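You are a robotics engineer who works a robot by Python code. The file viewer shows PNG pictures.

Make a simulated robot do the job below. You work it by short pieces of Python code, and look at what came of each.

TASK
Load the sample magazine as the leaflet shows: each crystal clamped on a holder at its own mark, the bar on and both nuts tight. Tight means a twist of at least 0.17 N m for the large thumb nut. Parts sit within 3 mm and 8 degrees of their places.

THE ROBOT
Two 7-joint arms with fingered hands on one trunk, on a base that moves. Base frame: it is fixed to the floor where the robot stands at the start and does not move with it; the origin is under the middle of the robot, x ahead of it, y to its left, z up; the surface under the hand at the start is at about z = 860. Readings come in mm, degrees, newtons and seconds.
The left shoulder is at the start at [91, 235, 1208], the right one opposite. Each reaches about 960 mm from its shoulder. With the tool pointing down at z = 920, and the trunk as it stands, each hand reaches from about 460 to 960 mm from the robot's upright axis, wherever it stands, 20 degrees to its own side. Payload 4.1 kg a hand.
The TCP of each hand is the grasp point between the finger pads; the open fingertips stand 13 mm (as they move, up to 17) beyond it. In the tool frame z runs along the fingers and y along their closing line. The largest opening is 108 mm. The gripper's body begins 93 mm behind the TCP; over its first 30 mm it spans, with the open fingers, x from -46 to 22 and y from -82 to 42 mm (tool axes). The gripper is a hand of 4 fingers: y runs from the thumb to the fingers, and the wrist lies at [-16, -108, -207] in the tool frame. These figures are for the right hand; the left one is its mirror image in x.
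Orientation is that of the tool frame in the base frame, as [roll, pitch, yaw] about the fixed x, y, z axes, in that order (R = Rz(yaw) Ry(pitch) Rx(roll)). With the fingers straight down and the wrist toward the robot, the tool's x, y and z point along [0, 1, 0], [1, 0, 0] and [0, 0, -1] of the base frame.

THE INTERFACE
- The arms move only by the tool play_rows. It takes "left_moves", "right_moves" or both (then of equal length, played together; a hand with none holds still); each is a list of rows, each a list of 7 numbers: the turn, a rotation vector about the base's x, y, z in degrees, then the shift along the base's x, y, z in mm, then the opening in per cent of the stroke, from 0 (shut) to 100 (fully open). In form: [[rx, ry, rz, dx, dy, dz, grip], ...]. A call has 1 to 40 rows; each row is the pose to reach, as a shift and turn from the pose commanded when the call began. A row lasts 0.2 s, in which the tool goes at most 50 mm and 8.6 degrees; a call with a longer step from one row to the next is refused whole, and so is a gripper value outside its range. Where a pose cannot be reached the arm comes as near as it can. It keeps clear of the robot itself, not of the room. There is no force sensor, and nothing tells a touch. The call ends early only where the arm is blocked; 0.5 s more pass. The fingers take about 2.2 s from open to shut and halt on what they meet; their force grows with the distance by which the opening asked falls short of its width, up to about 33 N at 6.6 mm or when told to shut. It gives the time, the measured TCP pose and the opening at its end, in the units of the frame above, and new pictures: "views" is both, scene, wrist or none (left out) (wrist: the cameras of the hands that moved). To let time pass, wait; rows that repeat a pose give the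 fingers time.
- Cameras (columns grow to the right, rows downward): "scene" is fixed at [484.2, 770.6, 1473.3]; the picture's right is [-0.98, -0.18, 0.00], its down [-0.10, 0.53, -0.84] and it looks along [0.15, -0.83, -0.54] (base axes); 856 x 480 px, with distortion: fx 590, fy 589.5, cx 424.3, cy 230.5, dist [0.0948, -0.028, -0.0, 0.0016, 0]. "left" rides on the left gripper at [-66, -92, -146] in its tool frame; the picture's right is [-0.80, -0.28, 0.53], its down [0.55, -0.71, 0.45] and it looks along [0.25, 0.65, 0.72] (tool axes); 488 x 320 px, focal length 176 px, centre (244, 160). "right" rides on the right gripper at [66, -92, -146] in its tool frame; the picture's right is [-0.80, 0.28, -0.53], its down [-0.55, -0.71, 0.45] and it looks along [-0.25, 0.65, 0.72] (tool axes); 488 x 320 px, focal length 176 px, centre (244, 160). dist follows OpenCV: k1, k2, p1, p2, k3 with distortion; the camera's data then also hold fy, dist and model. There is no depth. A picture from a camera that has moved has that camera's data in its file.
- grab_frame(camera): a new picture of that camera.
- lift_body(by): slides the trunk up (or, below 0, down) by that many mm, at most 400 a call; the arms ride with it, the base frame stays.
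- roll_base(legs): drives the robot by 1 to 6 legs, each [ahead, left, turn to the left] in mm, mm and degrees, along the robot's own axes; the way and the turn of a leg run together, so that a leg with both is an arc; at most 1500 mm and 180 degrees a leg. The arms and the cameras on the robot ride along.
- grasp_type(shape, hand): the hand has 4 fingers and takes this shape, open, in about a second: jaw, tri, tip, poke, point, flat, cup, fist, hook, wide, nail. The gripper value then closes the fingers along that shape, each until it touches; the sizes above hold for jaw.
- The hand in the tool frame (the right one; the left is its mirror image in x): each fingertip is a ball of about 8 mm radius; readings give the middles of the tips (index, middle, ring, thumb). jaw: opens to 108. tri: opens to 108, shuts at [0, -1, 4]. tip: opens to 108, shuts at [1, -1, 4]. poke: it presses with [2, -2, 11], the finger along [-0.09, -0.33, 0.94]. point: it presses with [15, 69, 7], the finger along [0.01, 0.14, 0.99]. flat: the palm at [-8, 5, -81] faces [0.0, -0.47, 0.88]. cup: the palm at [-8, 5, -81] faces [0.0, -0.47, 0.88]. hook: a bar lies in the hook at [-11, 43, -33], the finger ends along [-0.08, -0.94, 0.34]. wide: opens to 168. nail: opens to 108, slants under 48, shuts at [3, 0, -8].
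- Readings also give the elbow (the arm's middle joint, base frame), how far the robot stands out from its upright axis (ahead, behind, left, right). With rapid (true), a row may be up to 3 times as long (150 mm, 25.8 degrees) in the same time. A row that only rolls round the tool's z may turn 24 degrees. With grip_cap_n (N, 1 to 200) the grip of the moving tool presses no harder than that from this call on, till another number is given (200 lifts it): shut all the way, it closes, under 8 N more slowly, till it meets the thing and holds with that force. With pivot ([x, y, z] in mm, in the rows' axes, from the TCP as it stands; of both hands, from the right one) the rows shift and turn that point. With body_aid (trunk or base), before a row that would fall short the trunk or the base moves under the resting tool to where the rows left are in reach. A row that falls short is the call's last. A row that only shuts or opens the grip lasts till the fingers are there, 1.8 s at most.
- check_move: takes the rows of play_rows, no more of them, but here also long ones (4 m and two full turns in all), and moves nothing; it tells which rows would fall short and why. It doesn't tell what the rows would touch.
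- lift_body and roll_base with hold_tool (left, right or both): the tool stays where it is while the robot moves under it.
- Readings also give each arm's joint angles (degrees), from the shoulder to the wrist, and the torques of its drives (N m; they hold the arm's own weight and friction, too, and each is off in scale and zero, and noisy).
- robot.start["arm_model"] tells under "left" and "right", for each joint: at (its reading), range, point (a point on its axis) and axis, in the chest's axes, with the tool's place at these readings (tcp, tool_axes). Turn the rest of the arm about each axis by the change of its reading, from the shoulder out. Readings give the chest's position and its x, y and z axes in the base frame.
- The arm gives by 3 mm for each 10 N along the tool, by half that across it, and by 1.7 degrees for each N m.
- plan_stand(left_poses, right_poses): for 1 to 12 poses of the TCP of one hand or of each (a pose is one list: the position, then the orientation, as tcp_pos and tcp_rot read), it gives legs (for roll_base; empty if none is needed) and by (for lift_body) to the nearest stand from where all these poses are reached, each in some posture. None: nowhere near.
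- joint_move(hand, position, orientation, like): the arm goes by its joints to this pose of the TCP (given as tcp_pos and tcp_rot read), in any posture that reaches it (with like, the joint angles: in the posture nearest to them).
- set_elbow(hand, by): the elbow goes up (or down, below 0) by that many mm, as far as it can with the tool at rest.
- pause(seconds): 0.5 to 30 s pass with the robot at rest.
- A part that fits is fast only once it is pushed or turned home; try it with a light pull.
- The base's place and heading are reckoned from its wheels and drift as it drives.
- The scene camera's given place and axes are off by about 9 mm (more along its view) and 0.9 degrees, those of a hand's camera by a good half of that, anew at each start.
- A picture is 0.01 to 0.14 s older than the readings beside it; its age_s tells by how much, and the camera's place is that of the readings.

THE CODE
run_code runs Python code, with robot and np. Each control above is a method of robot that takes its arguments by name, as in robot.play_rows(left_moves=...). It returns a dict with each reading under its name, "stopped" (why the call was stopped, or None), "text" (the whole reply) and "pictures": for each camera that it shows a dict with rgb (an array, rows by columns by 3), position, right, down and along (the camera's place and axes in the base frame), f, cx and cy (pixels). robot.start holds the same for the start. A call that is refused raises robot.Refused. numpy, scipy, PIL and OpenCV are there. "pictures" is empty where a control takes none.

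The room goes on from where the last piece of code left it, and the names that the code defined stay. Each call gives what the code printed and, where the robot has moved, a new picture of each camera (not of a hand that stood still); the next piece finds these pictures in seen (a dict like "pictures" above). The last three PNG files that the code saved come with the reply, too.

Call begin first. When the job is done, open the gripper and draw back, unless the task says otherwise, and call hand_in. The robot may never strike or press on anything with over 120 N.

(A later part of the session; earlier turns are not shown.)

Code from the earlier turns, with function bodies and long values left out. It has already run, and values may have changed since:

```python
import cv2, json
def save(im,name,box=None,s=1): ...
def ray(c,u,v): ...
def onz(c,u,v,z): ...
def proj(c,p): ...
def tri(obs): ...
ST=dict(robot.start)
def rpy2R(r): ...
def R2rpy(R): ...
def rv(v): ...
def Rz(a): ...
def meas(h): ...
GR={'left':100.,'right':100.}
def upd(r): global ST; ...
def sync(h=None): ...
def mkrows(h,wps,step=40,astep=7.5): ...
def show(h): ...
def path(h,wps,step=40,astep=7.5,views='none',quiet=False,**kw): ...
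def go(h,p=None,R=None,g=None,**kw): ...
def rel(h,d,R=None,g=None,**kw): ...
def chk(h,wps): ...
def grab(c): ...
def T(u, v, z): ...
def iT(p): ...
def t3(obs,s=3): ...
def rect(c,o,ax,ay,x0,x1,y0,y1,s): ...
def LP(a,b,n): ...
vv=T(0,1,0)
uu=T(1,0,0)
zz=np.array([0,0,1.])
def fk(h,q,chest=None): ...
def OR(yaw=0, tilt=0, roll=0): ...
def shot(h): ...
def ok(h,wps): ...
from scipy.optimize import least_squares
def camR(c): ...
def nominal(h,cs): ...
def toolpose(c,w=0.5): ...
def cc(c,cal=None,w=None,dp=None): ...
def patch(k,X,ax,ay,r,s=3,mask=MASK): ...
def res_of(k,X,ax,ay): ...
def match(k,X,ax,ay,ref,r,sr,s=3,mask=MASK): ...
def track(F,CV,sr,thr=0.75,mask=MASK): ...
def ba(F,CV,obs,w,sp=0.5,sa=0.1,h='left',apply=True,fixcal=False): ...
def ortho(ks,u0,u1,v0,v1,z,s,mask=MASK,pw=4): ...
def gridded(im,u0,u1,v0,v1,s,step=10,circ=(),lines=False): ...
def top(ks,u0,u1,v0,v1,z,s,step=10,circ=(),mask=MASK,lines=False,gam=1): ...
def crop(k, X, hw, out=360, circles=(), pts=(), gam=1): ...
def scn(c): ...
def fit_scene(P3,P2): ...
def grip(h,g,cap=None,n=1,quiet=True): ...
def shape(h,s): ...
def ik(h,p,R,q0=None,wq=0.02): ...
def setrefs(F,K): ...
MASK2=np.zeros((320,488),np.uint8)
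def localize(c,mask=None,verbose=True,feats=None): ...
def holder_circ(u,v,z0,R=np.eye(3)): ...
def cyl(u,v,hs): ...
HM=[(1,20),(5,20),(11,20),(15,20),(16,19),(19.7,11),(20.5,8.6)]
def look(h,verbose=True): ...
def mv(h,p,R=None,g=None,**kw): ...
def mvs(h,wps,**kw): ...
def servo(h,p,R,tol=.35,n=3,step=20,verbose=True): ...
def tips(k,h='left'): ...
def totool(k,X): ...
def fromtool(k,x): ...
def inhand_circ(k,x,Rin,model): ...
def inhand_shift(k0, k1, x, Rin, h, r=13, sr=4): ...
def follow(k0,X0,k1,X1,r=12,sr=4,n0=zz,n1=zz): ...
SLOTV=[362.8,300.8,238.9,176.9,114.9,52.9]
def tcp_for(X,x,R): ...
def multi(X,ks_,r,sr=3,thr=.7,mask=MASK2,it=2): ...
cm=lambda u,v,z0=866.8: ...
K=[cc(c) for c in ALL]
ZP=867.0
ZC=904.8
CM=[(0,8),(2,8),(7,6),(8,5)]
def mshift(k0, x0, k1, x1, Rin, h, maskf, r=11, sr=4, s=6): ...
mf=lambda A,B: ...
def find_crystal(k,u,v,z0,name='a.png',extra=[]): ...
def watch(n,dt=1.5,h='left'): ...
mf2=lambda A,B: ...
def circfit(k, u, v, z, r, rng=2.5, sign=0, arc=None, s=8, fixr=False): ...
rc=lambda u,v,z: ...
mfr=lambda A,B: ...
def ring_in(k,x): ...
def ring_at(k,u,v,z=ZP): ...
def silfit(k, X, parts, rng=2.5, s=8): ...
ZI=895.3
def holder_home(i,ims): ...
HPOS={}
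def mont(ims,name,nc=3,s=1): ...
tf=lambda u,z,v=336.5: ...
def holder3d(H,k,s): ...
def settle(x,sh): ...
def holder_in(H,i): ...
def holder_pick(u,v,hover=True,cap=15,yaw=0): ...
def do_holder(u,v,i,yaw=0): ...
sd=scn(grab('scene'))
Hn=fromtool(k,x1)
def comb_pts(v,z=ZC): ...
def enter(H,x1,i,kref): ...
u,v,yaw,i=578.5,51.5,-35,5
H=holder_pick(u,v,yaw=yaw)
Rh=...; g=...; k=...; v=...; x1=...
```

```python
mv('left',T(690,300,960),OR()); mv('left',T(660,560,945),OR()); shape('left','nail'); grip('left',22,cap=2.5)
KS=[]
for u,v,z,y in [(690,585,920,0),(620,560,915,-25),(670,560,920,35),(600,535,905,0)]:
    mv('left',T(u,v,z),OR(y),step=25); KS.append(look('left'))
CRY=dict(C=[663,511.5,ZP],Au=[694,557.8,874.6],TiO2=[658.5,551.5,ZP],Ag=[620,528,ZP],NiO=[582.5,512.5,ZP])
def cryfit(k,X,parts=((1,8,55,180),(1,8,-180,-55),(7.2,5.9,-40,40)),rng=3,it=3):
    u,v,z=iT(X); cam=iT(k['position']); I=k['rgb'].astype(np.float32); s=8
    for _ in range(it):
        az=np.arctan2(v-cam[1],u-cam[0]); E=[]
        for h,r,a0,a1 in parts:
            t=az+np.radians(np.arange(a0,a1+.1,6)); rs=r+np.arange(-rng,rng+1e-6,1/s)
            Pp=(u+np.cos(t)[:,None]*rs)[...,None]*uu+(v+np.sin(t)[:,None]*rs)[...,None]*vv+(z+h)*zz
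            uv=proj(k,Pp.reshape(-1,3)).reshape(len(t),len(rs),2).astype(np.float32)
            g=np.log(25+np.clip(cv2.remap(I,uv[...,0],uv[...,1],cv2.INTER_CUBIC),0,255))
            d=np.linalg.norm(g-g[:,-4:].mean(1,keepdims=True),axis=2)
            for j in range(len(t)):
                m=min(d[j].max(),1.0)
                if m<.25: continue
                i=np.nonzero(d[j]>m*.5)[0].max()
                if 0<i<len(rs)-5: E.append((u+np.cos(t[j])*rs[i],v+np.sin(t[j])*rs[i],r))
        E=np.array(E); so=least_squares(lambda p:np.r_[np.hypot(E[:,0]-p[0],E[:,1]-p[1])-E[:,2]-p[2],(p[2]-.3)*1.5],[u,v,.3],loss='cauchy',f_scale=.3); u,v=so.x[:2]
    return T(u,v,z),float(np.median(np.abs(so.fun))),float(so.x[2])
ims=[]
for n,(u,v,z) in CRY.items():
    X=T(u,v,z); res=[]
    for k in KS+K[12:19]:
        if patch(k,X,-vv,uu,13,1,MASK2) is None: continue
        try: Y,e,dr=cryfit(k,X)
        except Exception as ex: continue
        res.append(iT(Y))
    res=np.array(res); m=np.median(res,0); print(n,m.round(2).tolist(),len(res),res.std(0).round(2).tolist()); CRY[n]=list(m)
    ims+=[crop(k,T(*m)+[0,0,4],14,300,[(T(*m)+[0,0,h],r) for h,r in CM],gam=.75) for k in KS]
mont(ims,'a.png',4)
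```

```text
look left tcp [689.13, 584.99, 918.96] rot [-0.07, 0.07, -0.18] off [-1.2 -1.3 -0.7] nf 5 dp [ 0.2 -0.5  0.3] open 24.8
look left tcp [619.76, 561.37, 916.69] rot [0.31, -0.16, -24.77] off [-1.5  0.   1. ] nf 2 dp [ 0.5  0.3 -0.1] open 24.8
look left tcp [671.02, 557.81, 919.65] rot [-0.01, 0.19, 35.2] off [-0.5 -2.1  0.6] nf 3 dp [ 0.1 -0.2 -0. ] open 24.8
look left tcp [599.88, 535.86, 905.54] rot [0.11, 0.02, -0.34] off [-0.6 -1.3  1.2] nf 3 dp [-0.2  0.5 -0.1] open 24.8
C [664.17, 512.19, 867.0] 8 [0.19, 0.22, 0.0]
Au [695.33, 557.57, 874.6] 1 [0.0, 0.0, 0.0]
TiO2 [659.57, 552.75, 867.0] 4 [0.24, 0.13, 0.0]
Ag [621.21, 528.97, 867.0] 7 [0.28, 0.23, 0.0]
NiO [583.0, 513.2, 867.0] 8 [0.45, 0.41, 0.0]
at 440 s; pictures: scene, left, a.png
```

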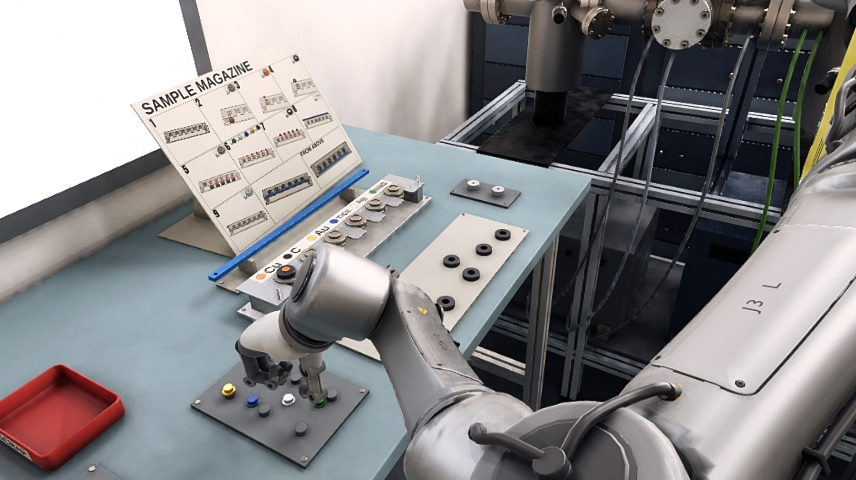

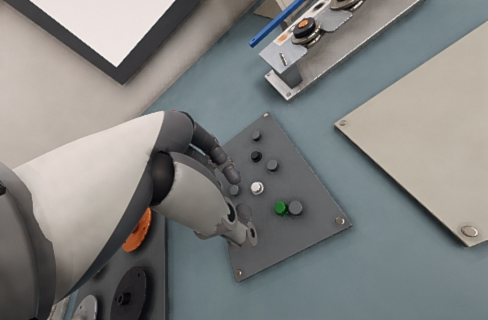

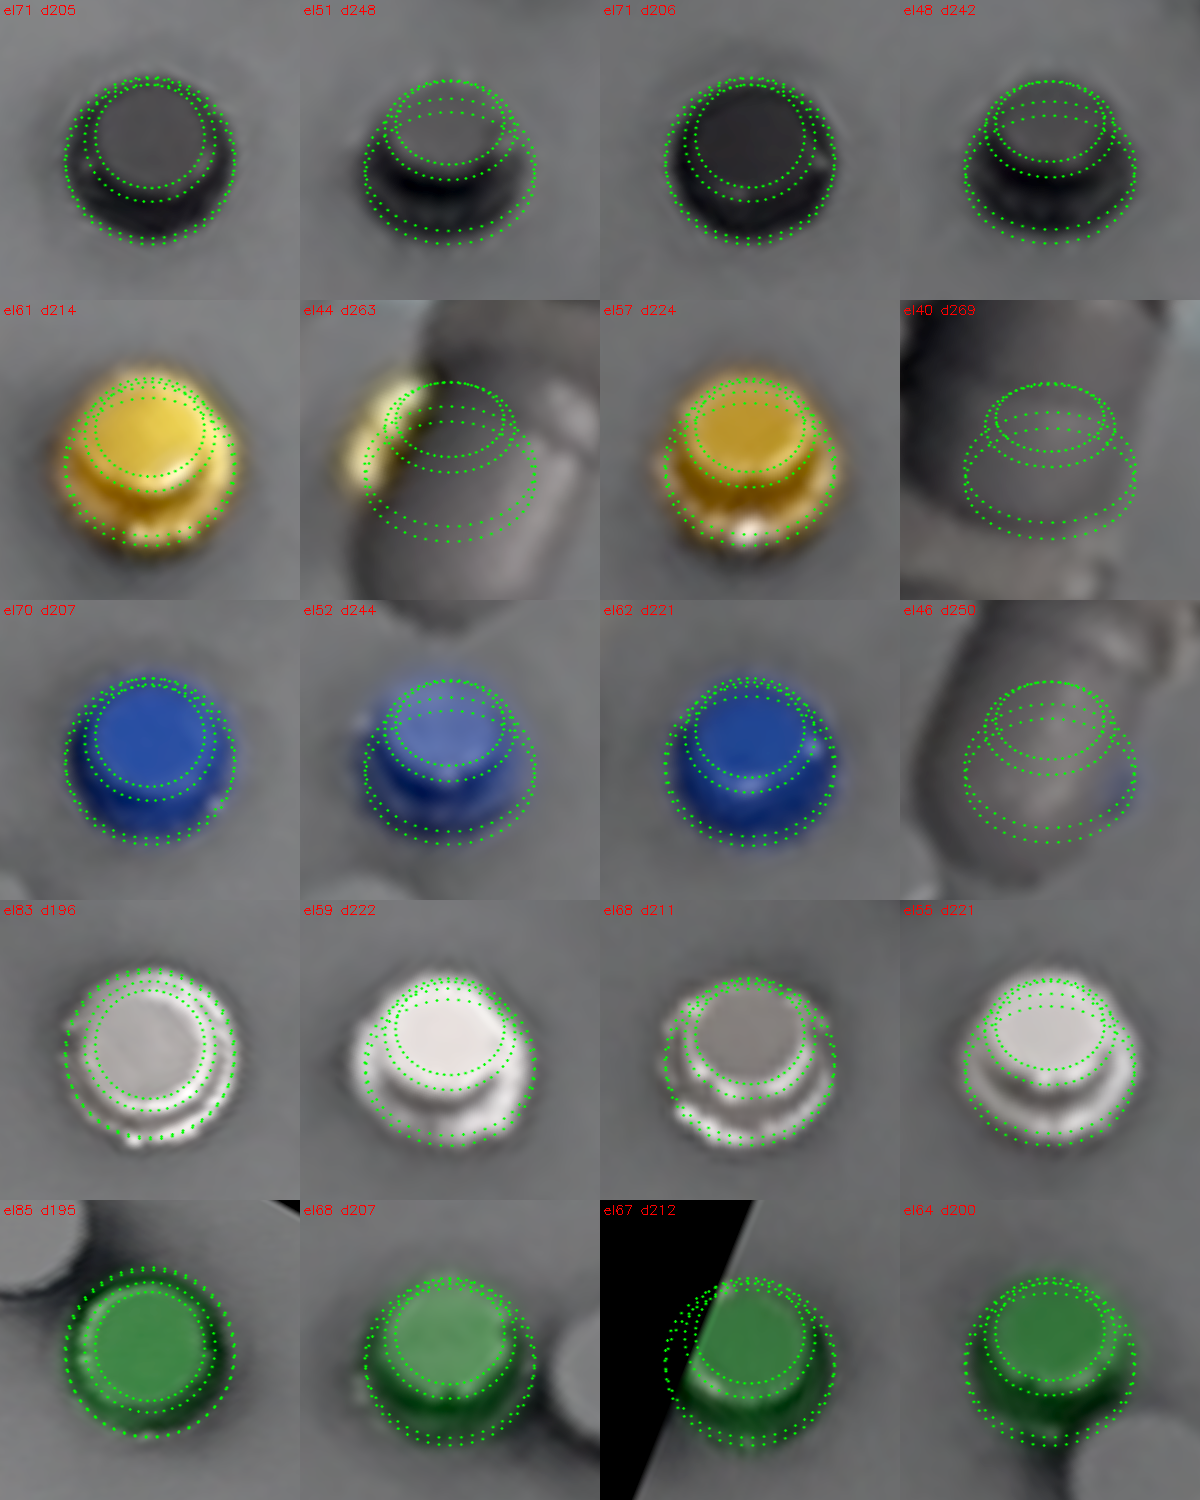

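```python
HPOS[0]=T(764.3,362.3,894.8)
PINK=np.array([-1.4,0.3,4.8])
CPIN=((1,8,-178,-60),)
def cry_pick(n,yaw=0,cap=2.5,pin=PINK):
    u,v,z=CRY[n]; Cc=T(u,v,z); R=OR(yaw)
    mv('left',T(u,v+3,max(iT(meas('left')[0])[2],905)),R,step=30); k=look('left',False)
    if GR['left']!=21: grip('left',21,cap=cap)
    k=servo('left',tcp_for(Cc+[0,0,12],pin,R),R,step=10,n=1,verbose=False)
    for j in range(3):
        mv('left',tcp_for(Cc,pin,R),R,step=5); ka=look('left',False)
        Y,e,dr=cryfit(ka,Cc,parts=((1,8,-180,-55),(1,8,150,180),(7.2,5.9,-40,40))); x0=totool(ka,Y); print(' rel',x0.round(2),round(e,2),round(dr,2),iT(Y))
        if np.linalg.norm(Y-Cc)<1.5: Cc=(Cc+2*Y)/3
        if abs(x0[0]-pin[0])<.45 and abs(x0[1]-pin[1])<1 and abs(x0[2]-pin[2])<.5: break
    Rin=(Rz(-yaw)@ka['tR']).T
    grip('left',0,cap=cap,n=2,quiet=False); kb=look('left',False)
    rel('left',[0,0,3.5],step=3.5,quiet=True); kc=look('left',False)
    sh=mshift(kb,x0,kc,x0,Rin,1,lambda A,B:(np.hypot(A,B)<9.5)&(A<-2)&(np.abs(B)<6.5),s=5); print('lift shift',(sh[0]-x0).round(2),round(sh[1],2),ST['left_opening'])
    ims=[crop(k_,fromtool(k_,x0)+[0,0,4],16,360,inhand_circ(k_,x0,Rin,CM),gam=.7) for k_ in (ka,kb,kc)]
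    return dict(n=n,x0=x0,Rin=Rin,kb=kb,kc=kc,ims=ims,ok=np.linalg.norm(sh[0]-x0)<1.6 and ST['left_opening']>3.5)
def PKof(i): return HPOS[i]+[0,0,20.5]
def cry_carry(C,i):
    p=iT(meas('left')[0]); Rc=C['Rin'].T; x=C['x0']+[0,0,.7]; P_=PKof(i); q=iT(P_)
    mvs('left',[(T(p[0],p[1],p[2]+22),None,None,11),(T(690,min(p[1]-40,q[1]+70),925),Rc,None,28),(T(q[0]-20,q[1]+8,934),Rc,None,25),(tcp_for(P_+[0,0,7],x,Rc),Rc,None,12)],astep=5)
    k=look('left'); s=scn(grab('scene')); C.update(k=k,s=s,x=x,i=i); print(ST['left_fingertips'])
    cry_show(C,x)
def cry_show(C,x):
    k,s=C['k'],C['s']; P_=PKof(C['i']); hc=inhand_circ(k,x,C['Rin'],CM); bc=[(P_,8.6),(P_-[0,0,.8],11)]; X=fromtool(k,x)
    mont([crop(k,X,18,480,gam=.7),crop(k,X,18,480,hc+bc[1:],gam=.7),crop(s,X,18,480,hc+bc[1:],gam=.7)]+C['ims'],'a.png',3)
C=cry_pick('C')
if C['ok']: cry_carry(C,1)
else: mont(C['ims'],'a.png',3)
```

```text
rel [-1.  -0.4  4.4] 0.13 0.11 [664.  511.7 867. ]
grip 0 5.1 [[-3.6, 10.0, -6.8], [9.7, -3.9, -55.7], [27.5, -6.8, -62.9], [-2.1, -11.0, -8.2]]
lift shift [0.  0.2 0. ] 0.91 5.1
look left tcp [765.39, 301.07, 927.88] rot [-0.04, -0.1, -0.23] off [-0.8 -2.4  1.3] nf 12 dp [ 0.7  0.9 -0.4] open 5.1
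[[-3.6, 10.0, -6.8], [7.8, -4.0, -56.1], [27.1, -7.6, -63.8], [-2.1, -11.0, -8.2]]
at 450 s; pictures: scene, left, a.png
```

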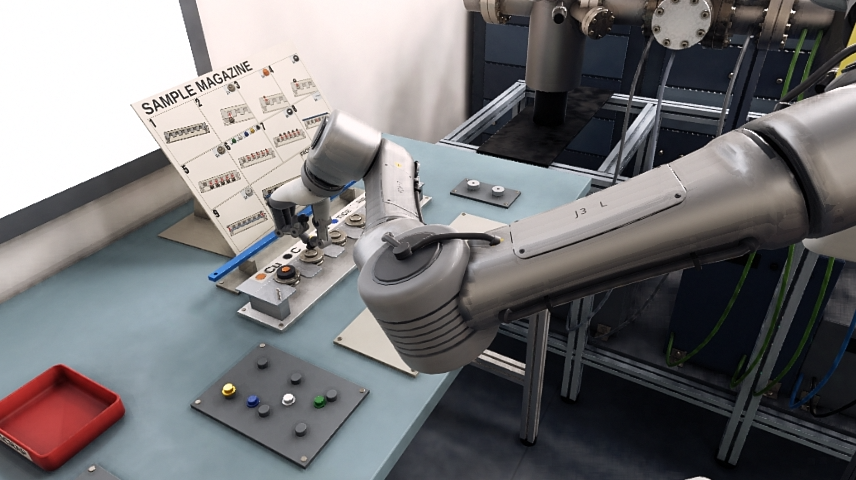

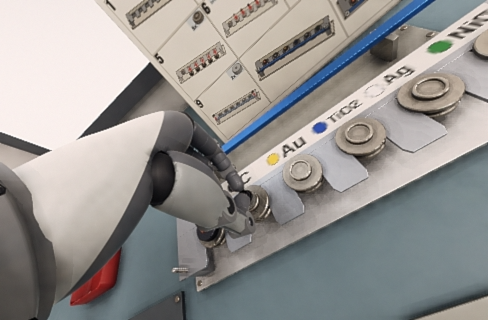

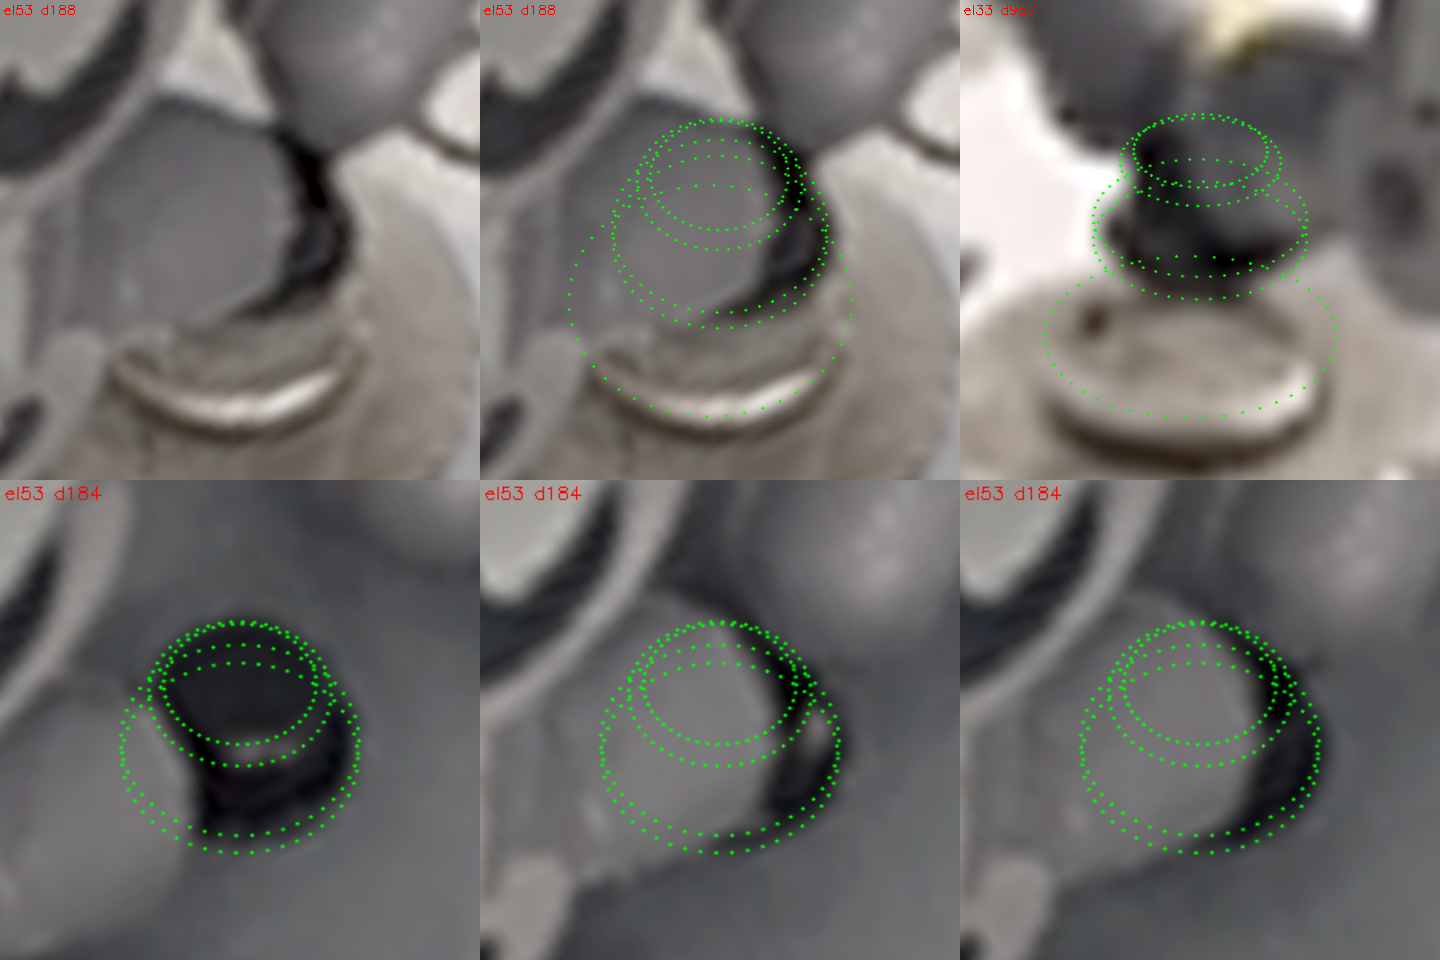

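```python
def cry_place(C,x):
    P_=PKof(C['i']); Rc=C['Rin'].T; bc=[(P_-[0,0,.8],11)]
    for j in range(2):
        mv('left',tcp_for(P_+[0,0,1.8],x,Rc),Rc,step=4); k1=look('left',False); e=iT(fromtool(k1,x)-P_); print(' err',e.round(2),ST['left_opening'])
        if np.hypot(e[0],e[1])<.4: break
    mv('left',tcp_for(P_+[0,0,-1.3],x,Rc),Rc,step=3); k2=look('left',False); print(' err',iT(fromtool(k2,x)-P_).round(2),ST['left_opening'])
    grip('left',16,n=1); q=iT(P_)
    mvs('left',[(T(q[0],q[1]+1,932),Rc,None,6),(T(q[0]+3,q[1]+13,945),Rc,None,10)]); k3=look('left',False); sd=scn(grab('scene'))
    hc=[(P_+[0,0,h-2],r) for h,r in CM]
    mont([crop(k1,P_,18,480,bc,gam=.7),crop(k2,P_,18,480,bc,gam=.7),crop(sd,P_,18,480,gam=.7),crop(k3,P_,18,480,gam=.7),crop(k3,P_,18,480,hc+bc,gam=.7)],'a.png',3)
cry_place(C,np.array([-1.4,-.1,4.4]))
```

```text
err [0.8 0.8 1.2] 5.1
 err [-0.4  0.3  2.1] 5.1
 err [ 0.3  0.5 -1.7] 5.2
at 455 s; pictures: scene, left, a.png
```

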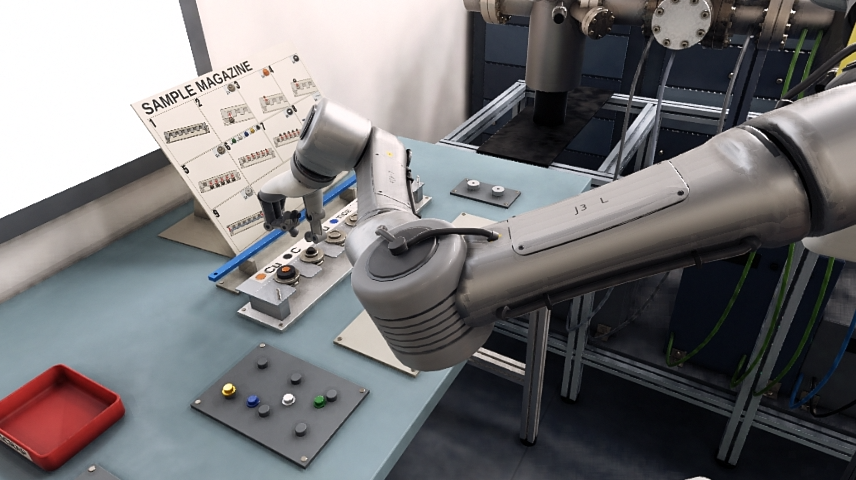

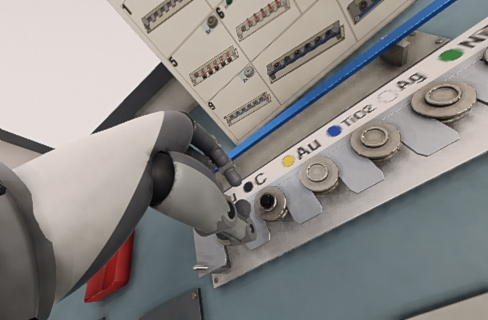

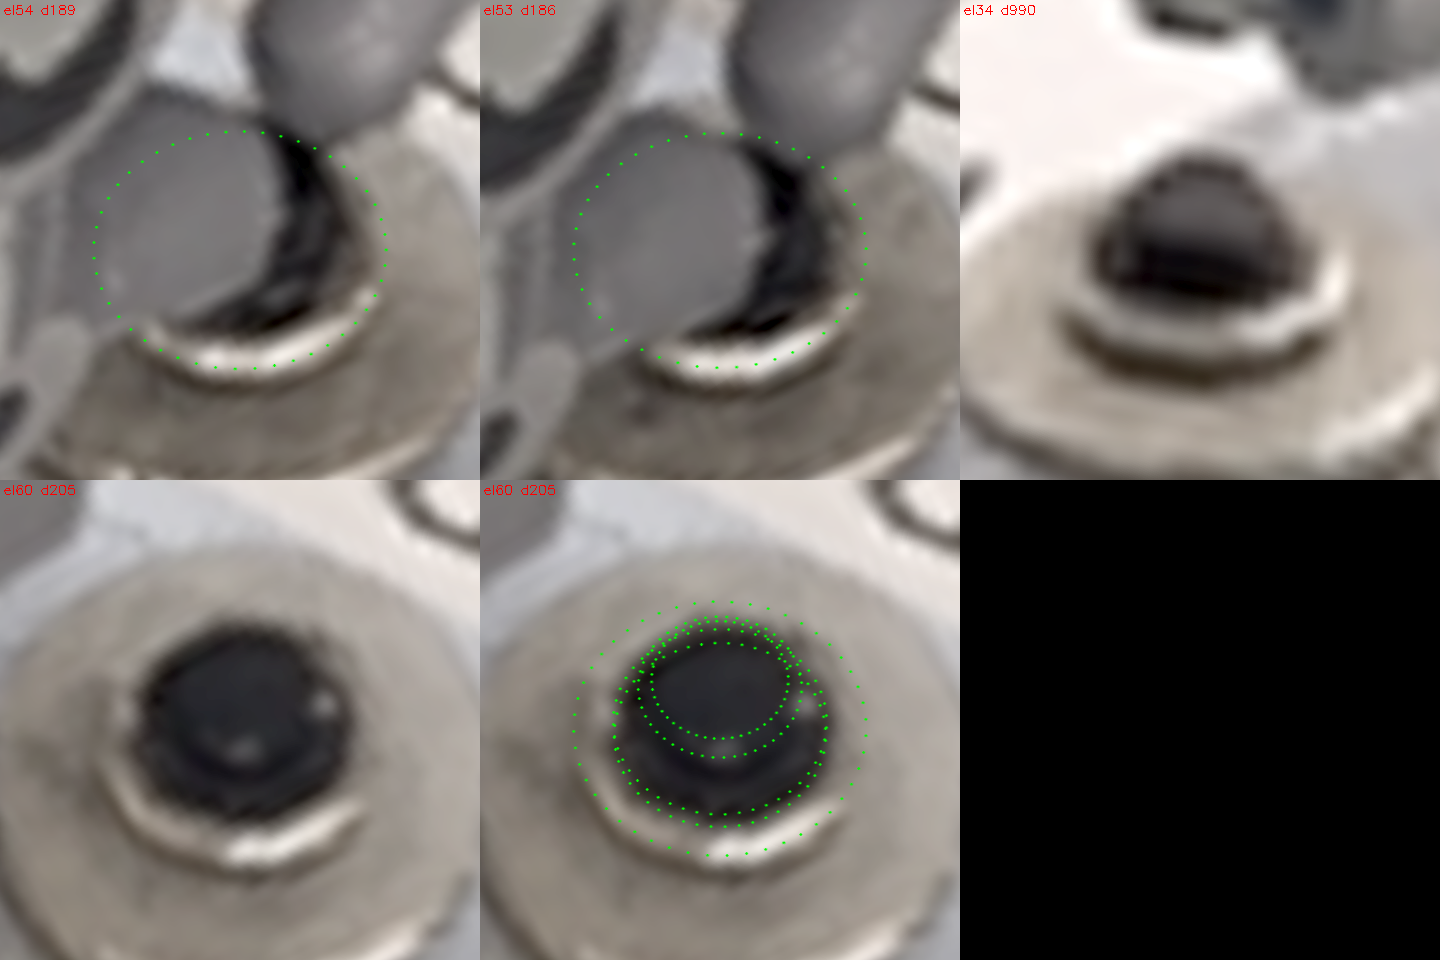

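```python
PINK=np.array([-1.1,-0.1,4.5])
def cry_carry(C,i):
    p=iT(meas('left')[0]); Rc=C['Rin'].T; x=C['x0']+[-.2,.2,.1]; P_=PKof(i); q=iT(P_)
    mvs('left',[(T(p[0],p[1],p[2]+22),None,None,11),(T(690,min(p[1]-40,q[1]+70),925),Rc,None,28),(T(q[0]-20,q[1]+8,934),Rc,None,25),(tcp_for(P_+[0,0,7],x,Rc),Rc,None,12)],astep=5)
    k=look('left'); s=scn(grab('scene')); C.update(k=k,s=s,x=x,i=i); print(x,ST['left_fingertips'])
    cry_show(C,x)
C=cry_pick('Au',pin=PINK)
if C['ok']: cry_carry(C,2)
else: mont(C['ims'],'a.png',3)
```

```text
rel [-1.1 -0.8  4.7] 0.18 0.12 [694.6 557.6 874.6]
grip 0 4.7 [[-3.2, 8.7, -6.7], [8.7, -3.9, -54.9], [27.3, -7.3, -64.4], [-1.0, -13.2, -8.9]]
lift shift [ 0.2 -0.6  0. ] 0.86 4.0
look left tcp [766.3, 240.91, 927.53] rot [-0.25, -0.2, -0.16] off [ 0.7 -0.   1.2] nf 15 dp [ 0.1 -1.1 -0.8] open 3.9
[-1.3 -0.6  4.8] [[-3.2, 8.7, -6.7], [8.7, -3.5, -55.8], [27.4, -6.0, -64.5], [-0.5, -12.4, -9.1]]
at 468 s; pictures: scene, left, a.png
```

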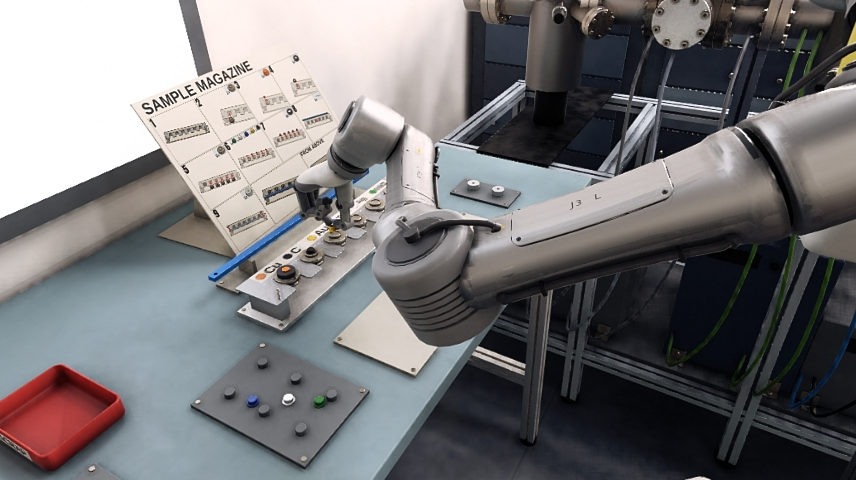

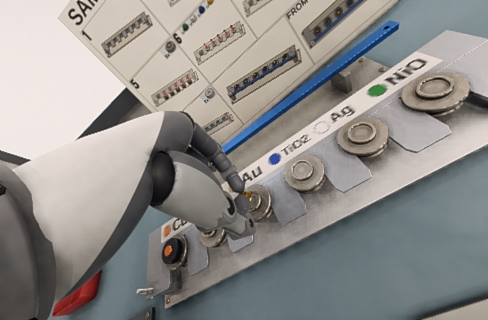

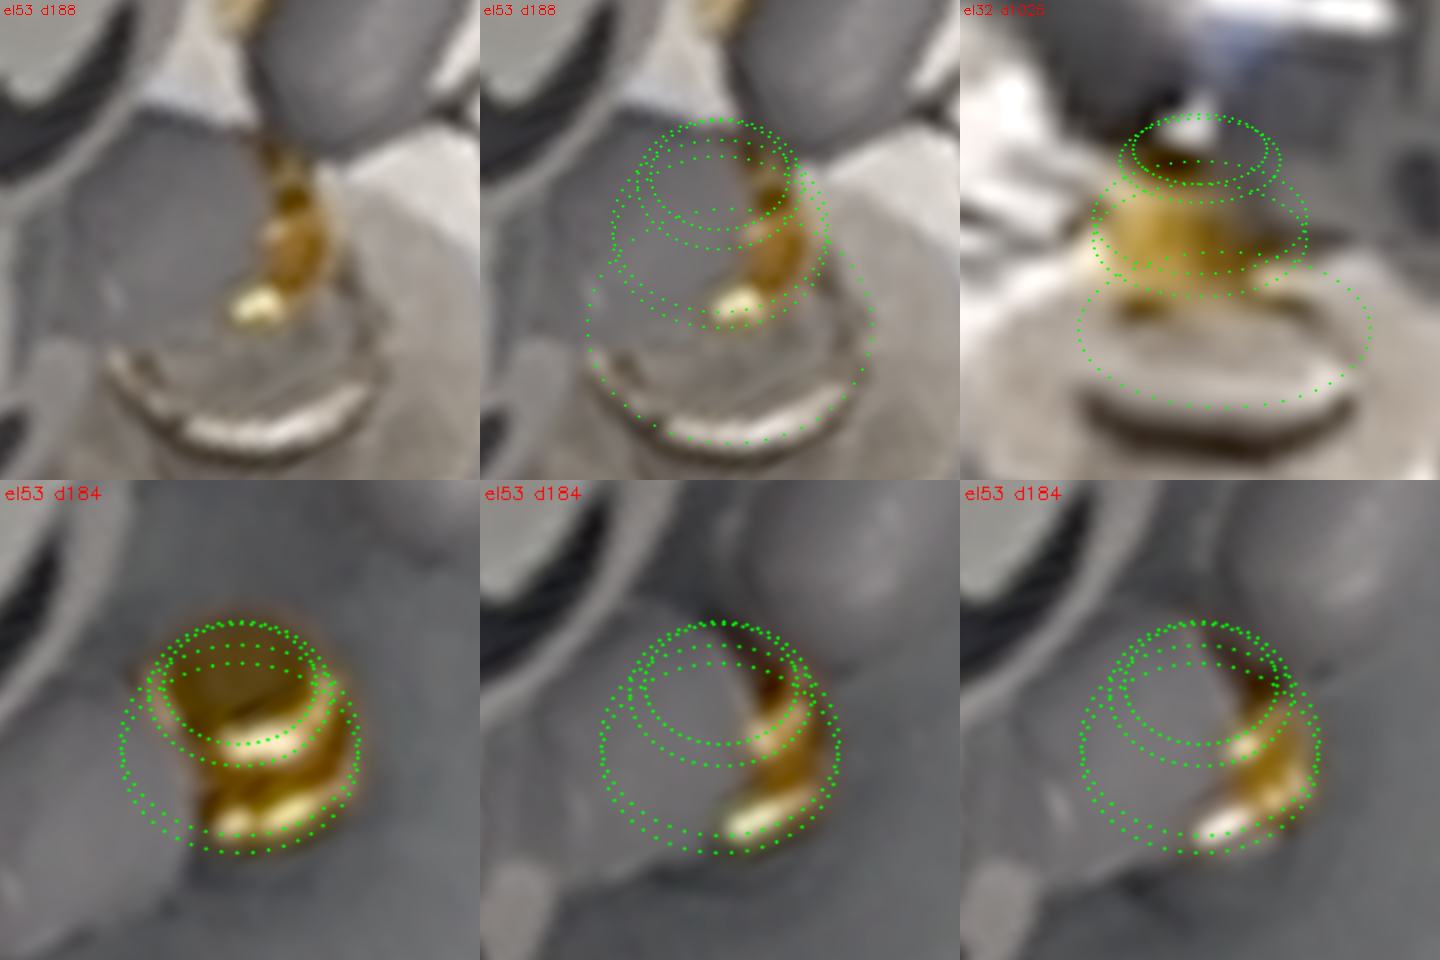

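```python
cry_place(C,np.array([-1.2,-.9,4.9]))
```

```text
err [-0.1 -0.6  1.9] 3.9
 err [-0.9 -0.3  1.8] 3.9
 err [ 0.9 -0.3 -2.2] 3.9
at 474 s; pictures: scene, left, a.png
```

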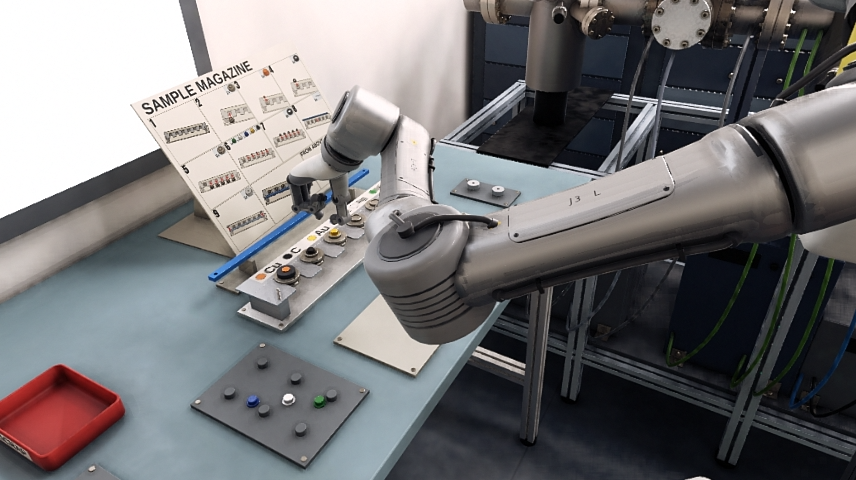

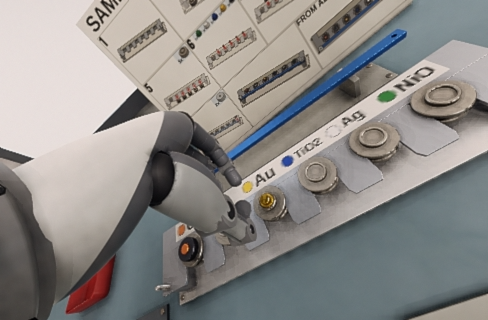

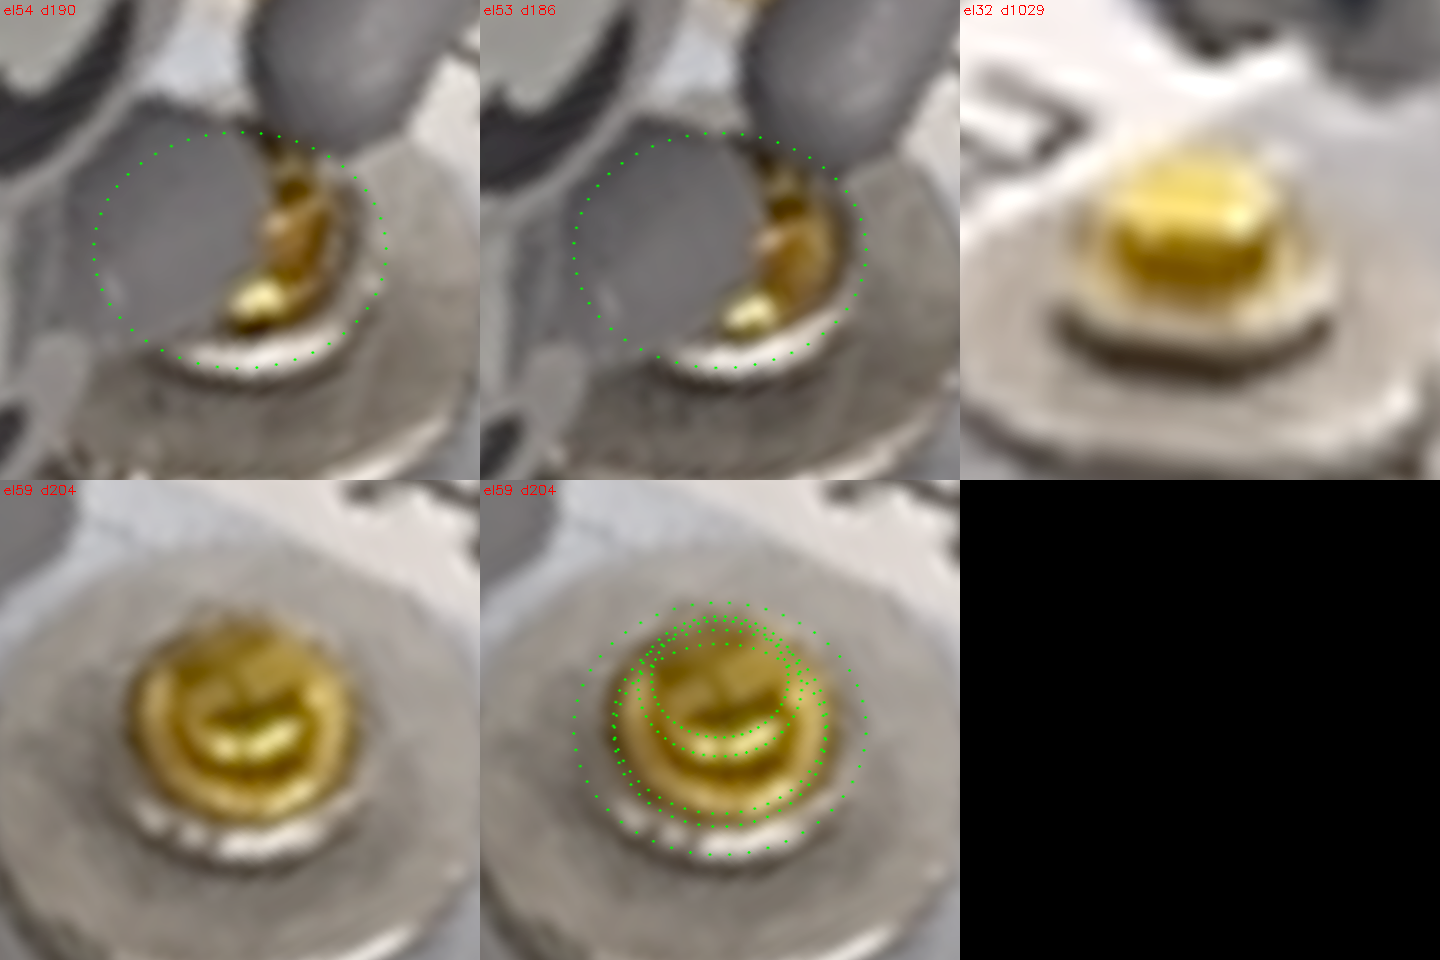

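```python
C=cry_pick('Ag',pin=PINK)
if C['ok']: cry_carry(C,4)
else: mont(C['ims'],'a.png',3)
```

```text
rel [-0.2  0.2  5. ] 0.15 0.24 [620.8 528.9 867. ]
 rel [-1.1 -0.8  4.8] 0.28 0.58 [620.6 529.5 867. ]
grip 0 2.7 [[-3.6, 9.7, -6.6], [9.3, -3.4, -55.4], [27.1, -6.7, -64.6], [-1.7, -10.9, -7.3]]
lift shift [-0.2 -0.2  0. ] 0.64 2.7
at 483 s; pictures: scene, left, a.png
```

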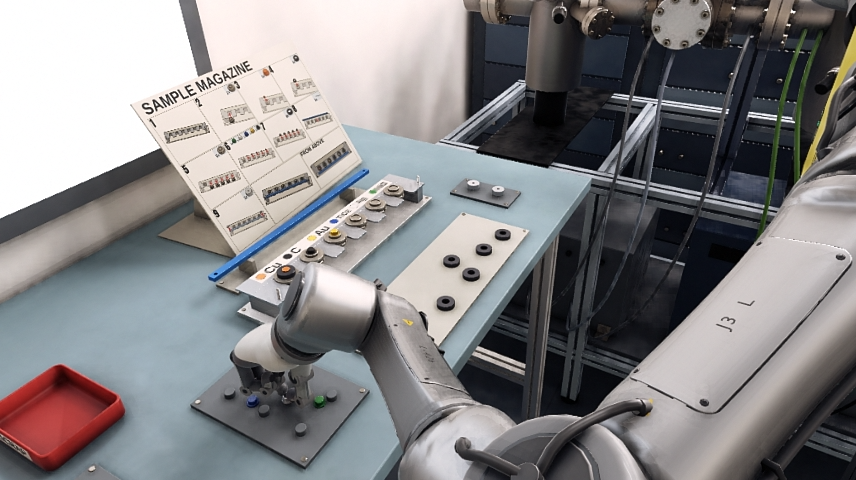

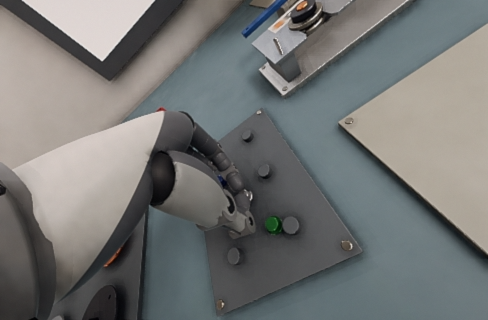

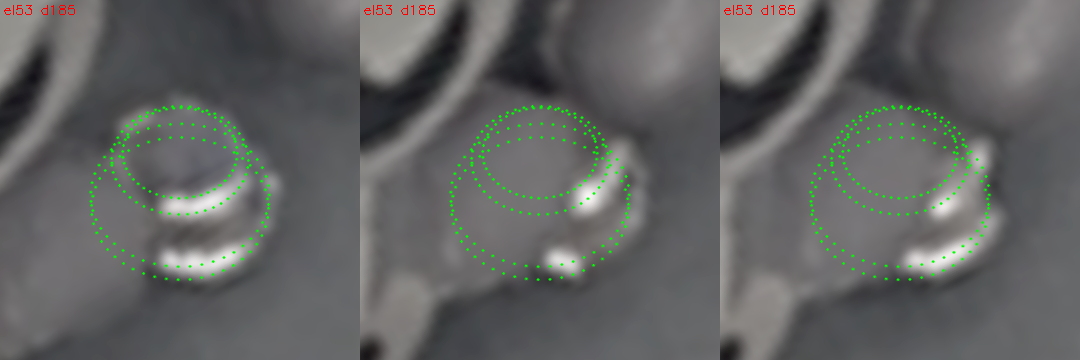

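```python
C['x0']=C['x0']+[-.4,.2,0]
cry_carry(C,4)
```

```text
look left tcp [764.85, 116.36, 927.88] rot [-0.26, -0.07, -0.22] off [-0.5 -1.4  1.7] nf 20 dp [-0.   0.6  0.1] open 2.7
[-1.7 -0.4  4.9] [[-3.6, 9.7, -6.6], [9.6, -4.4, -56.2], [27.1, -6.7, -64.6], [-1.7, -10.9, -7.3]]
at 488 s; pictures: scene, left, a.png
```

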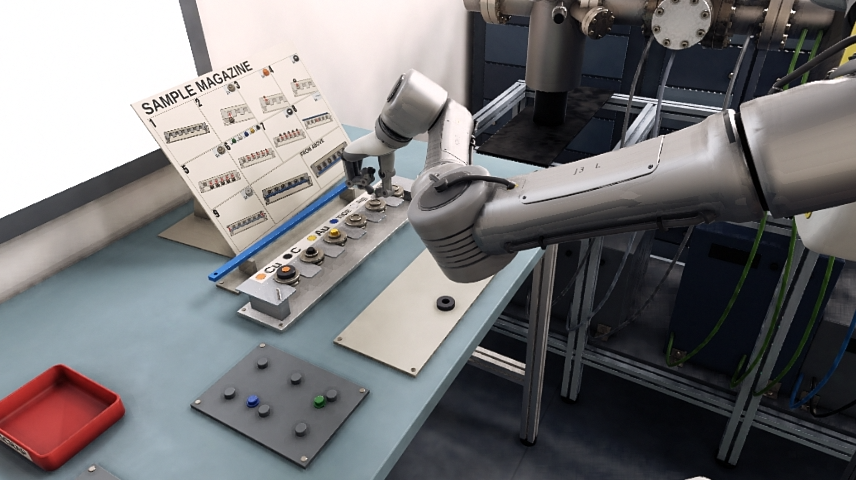

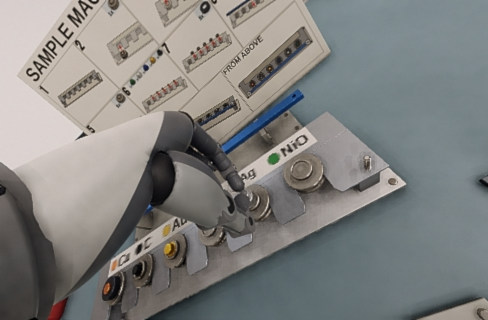

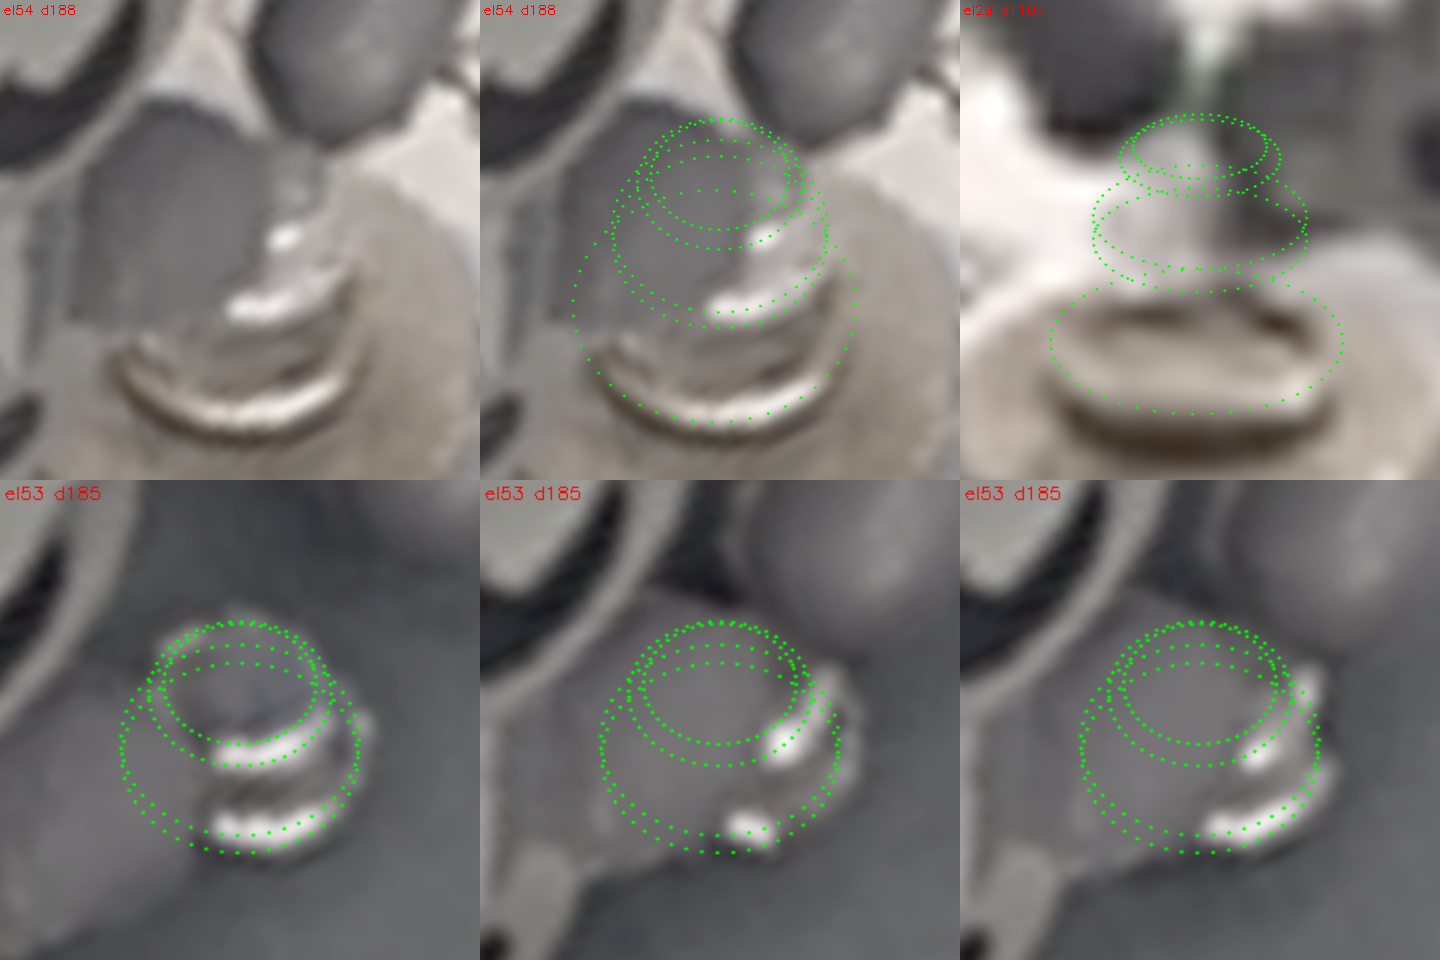

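```python
cry_place(C,np.array([-1.8,-.3,4.9]))
```

```text
err [ 0.2 -0.   1.7] 2.7
 err [-0.3  0.6 -1.7] 3.1
at 492 s; pictures: scene, left, a.png
```

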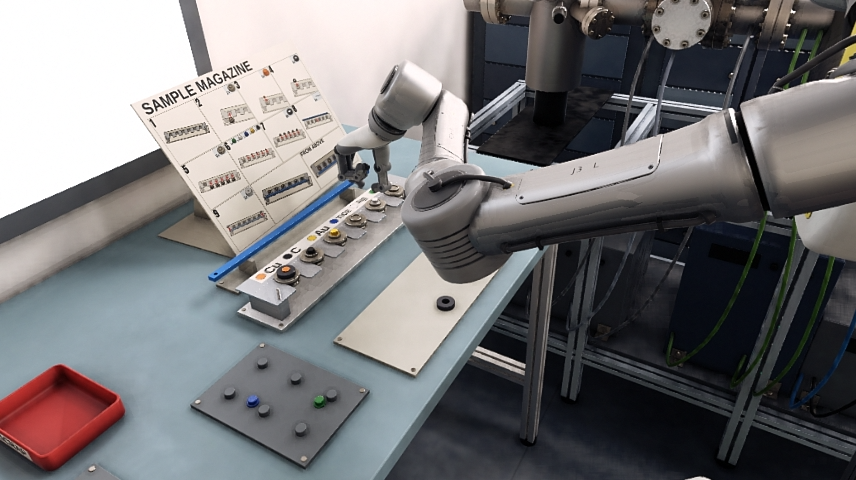

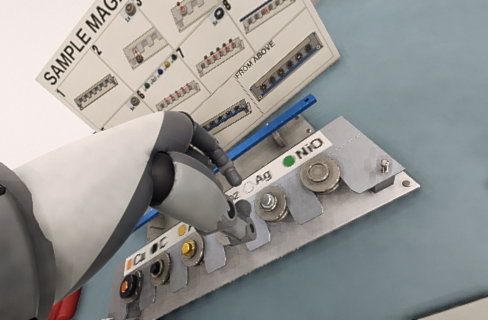

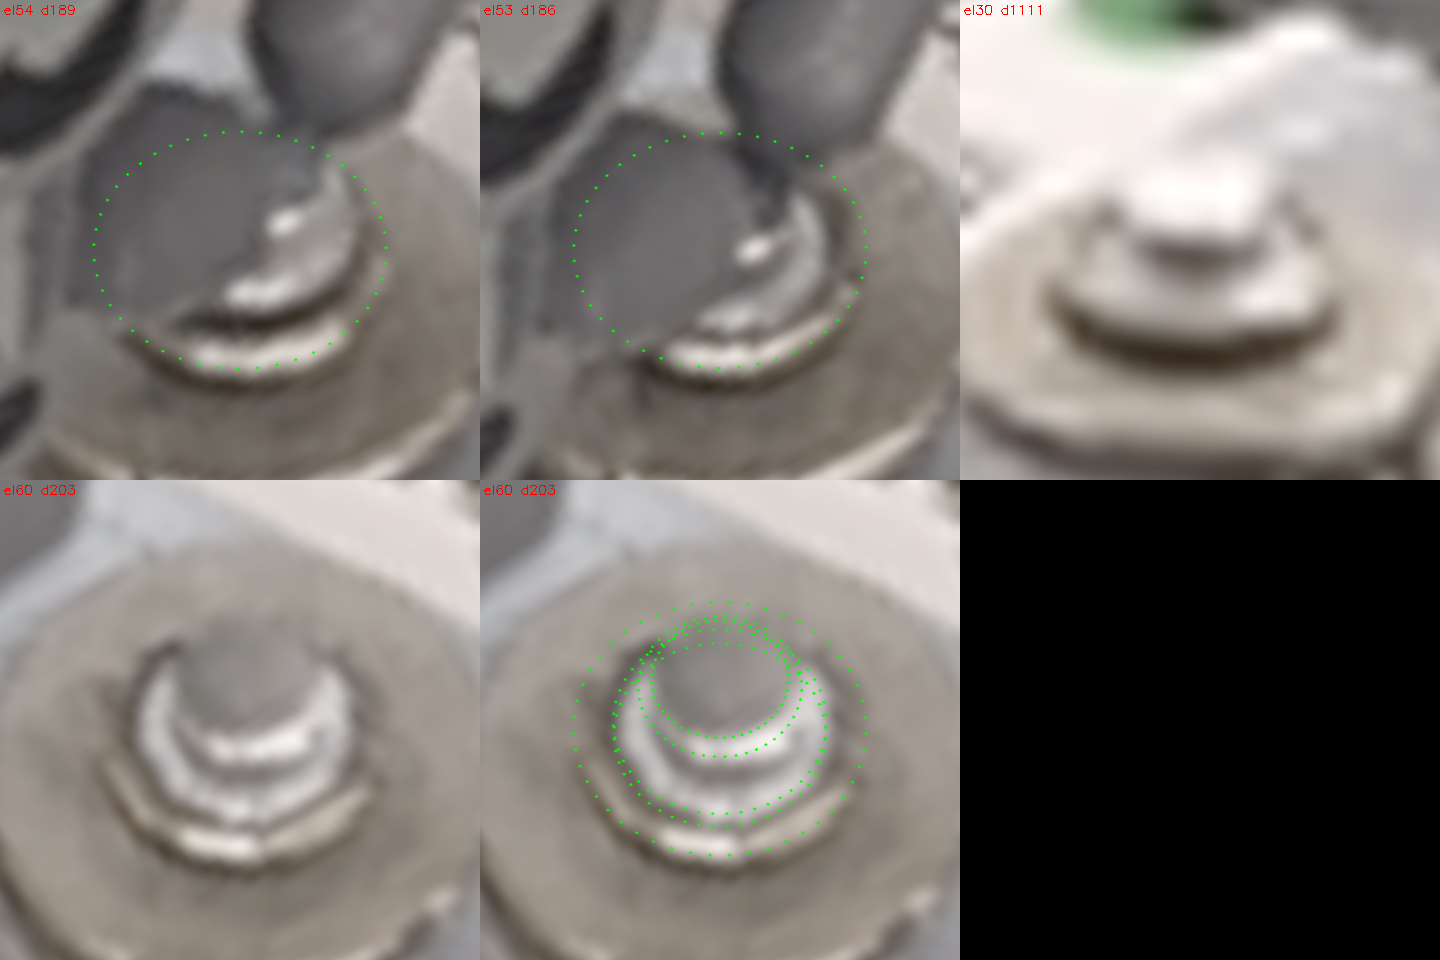

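```python
C=cry_pick('TiO2',yaw=38,pin=PINK)
sh_ok=C['ok'] 
if sh_ok: cry_carry(C,3)
else: mont(C['ims'],'a.png',3)
```

```text
rel [-1.8 -0.8  5.3] 0.17 -0.07 [659.7 552.5 867. ]
 rel [-1.2 -1.1  3.8] 0.09 0.11 [660.3 551.8 867. ]
 rel [-1.7  0.3  4.8] 0.11 0.11 [659.6 552.3 867. ]
grip 0 1.9 [[-3.0, 10.2, -7.0], [8.6, -4.4, -53.8], [26.9, -7.6, -62.8], [-1.8, -9.2, -7.9]]
lift shift [0. 0. 0.] 0.96 1.8
at 502 s; pictures: scene, left, a.png
```

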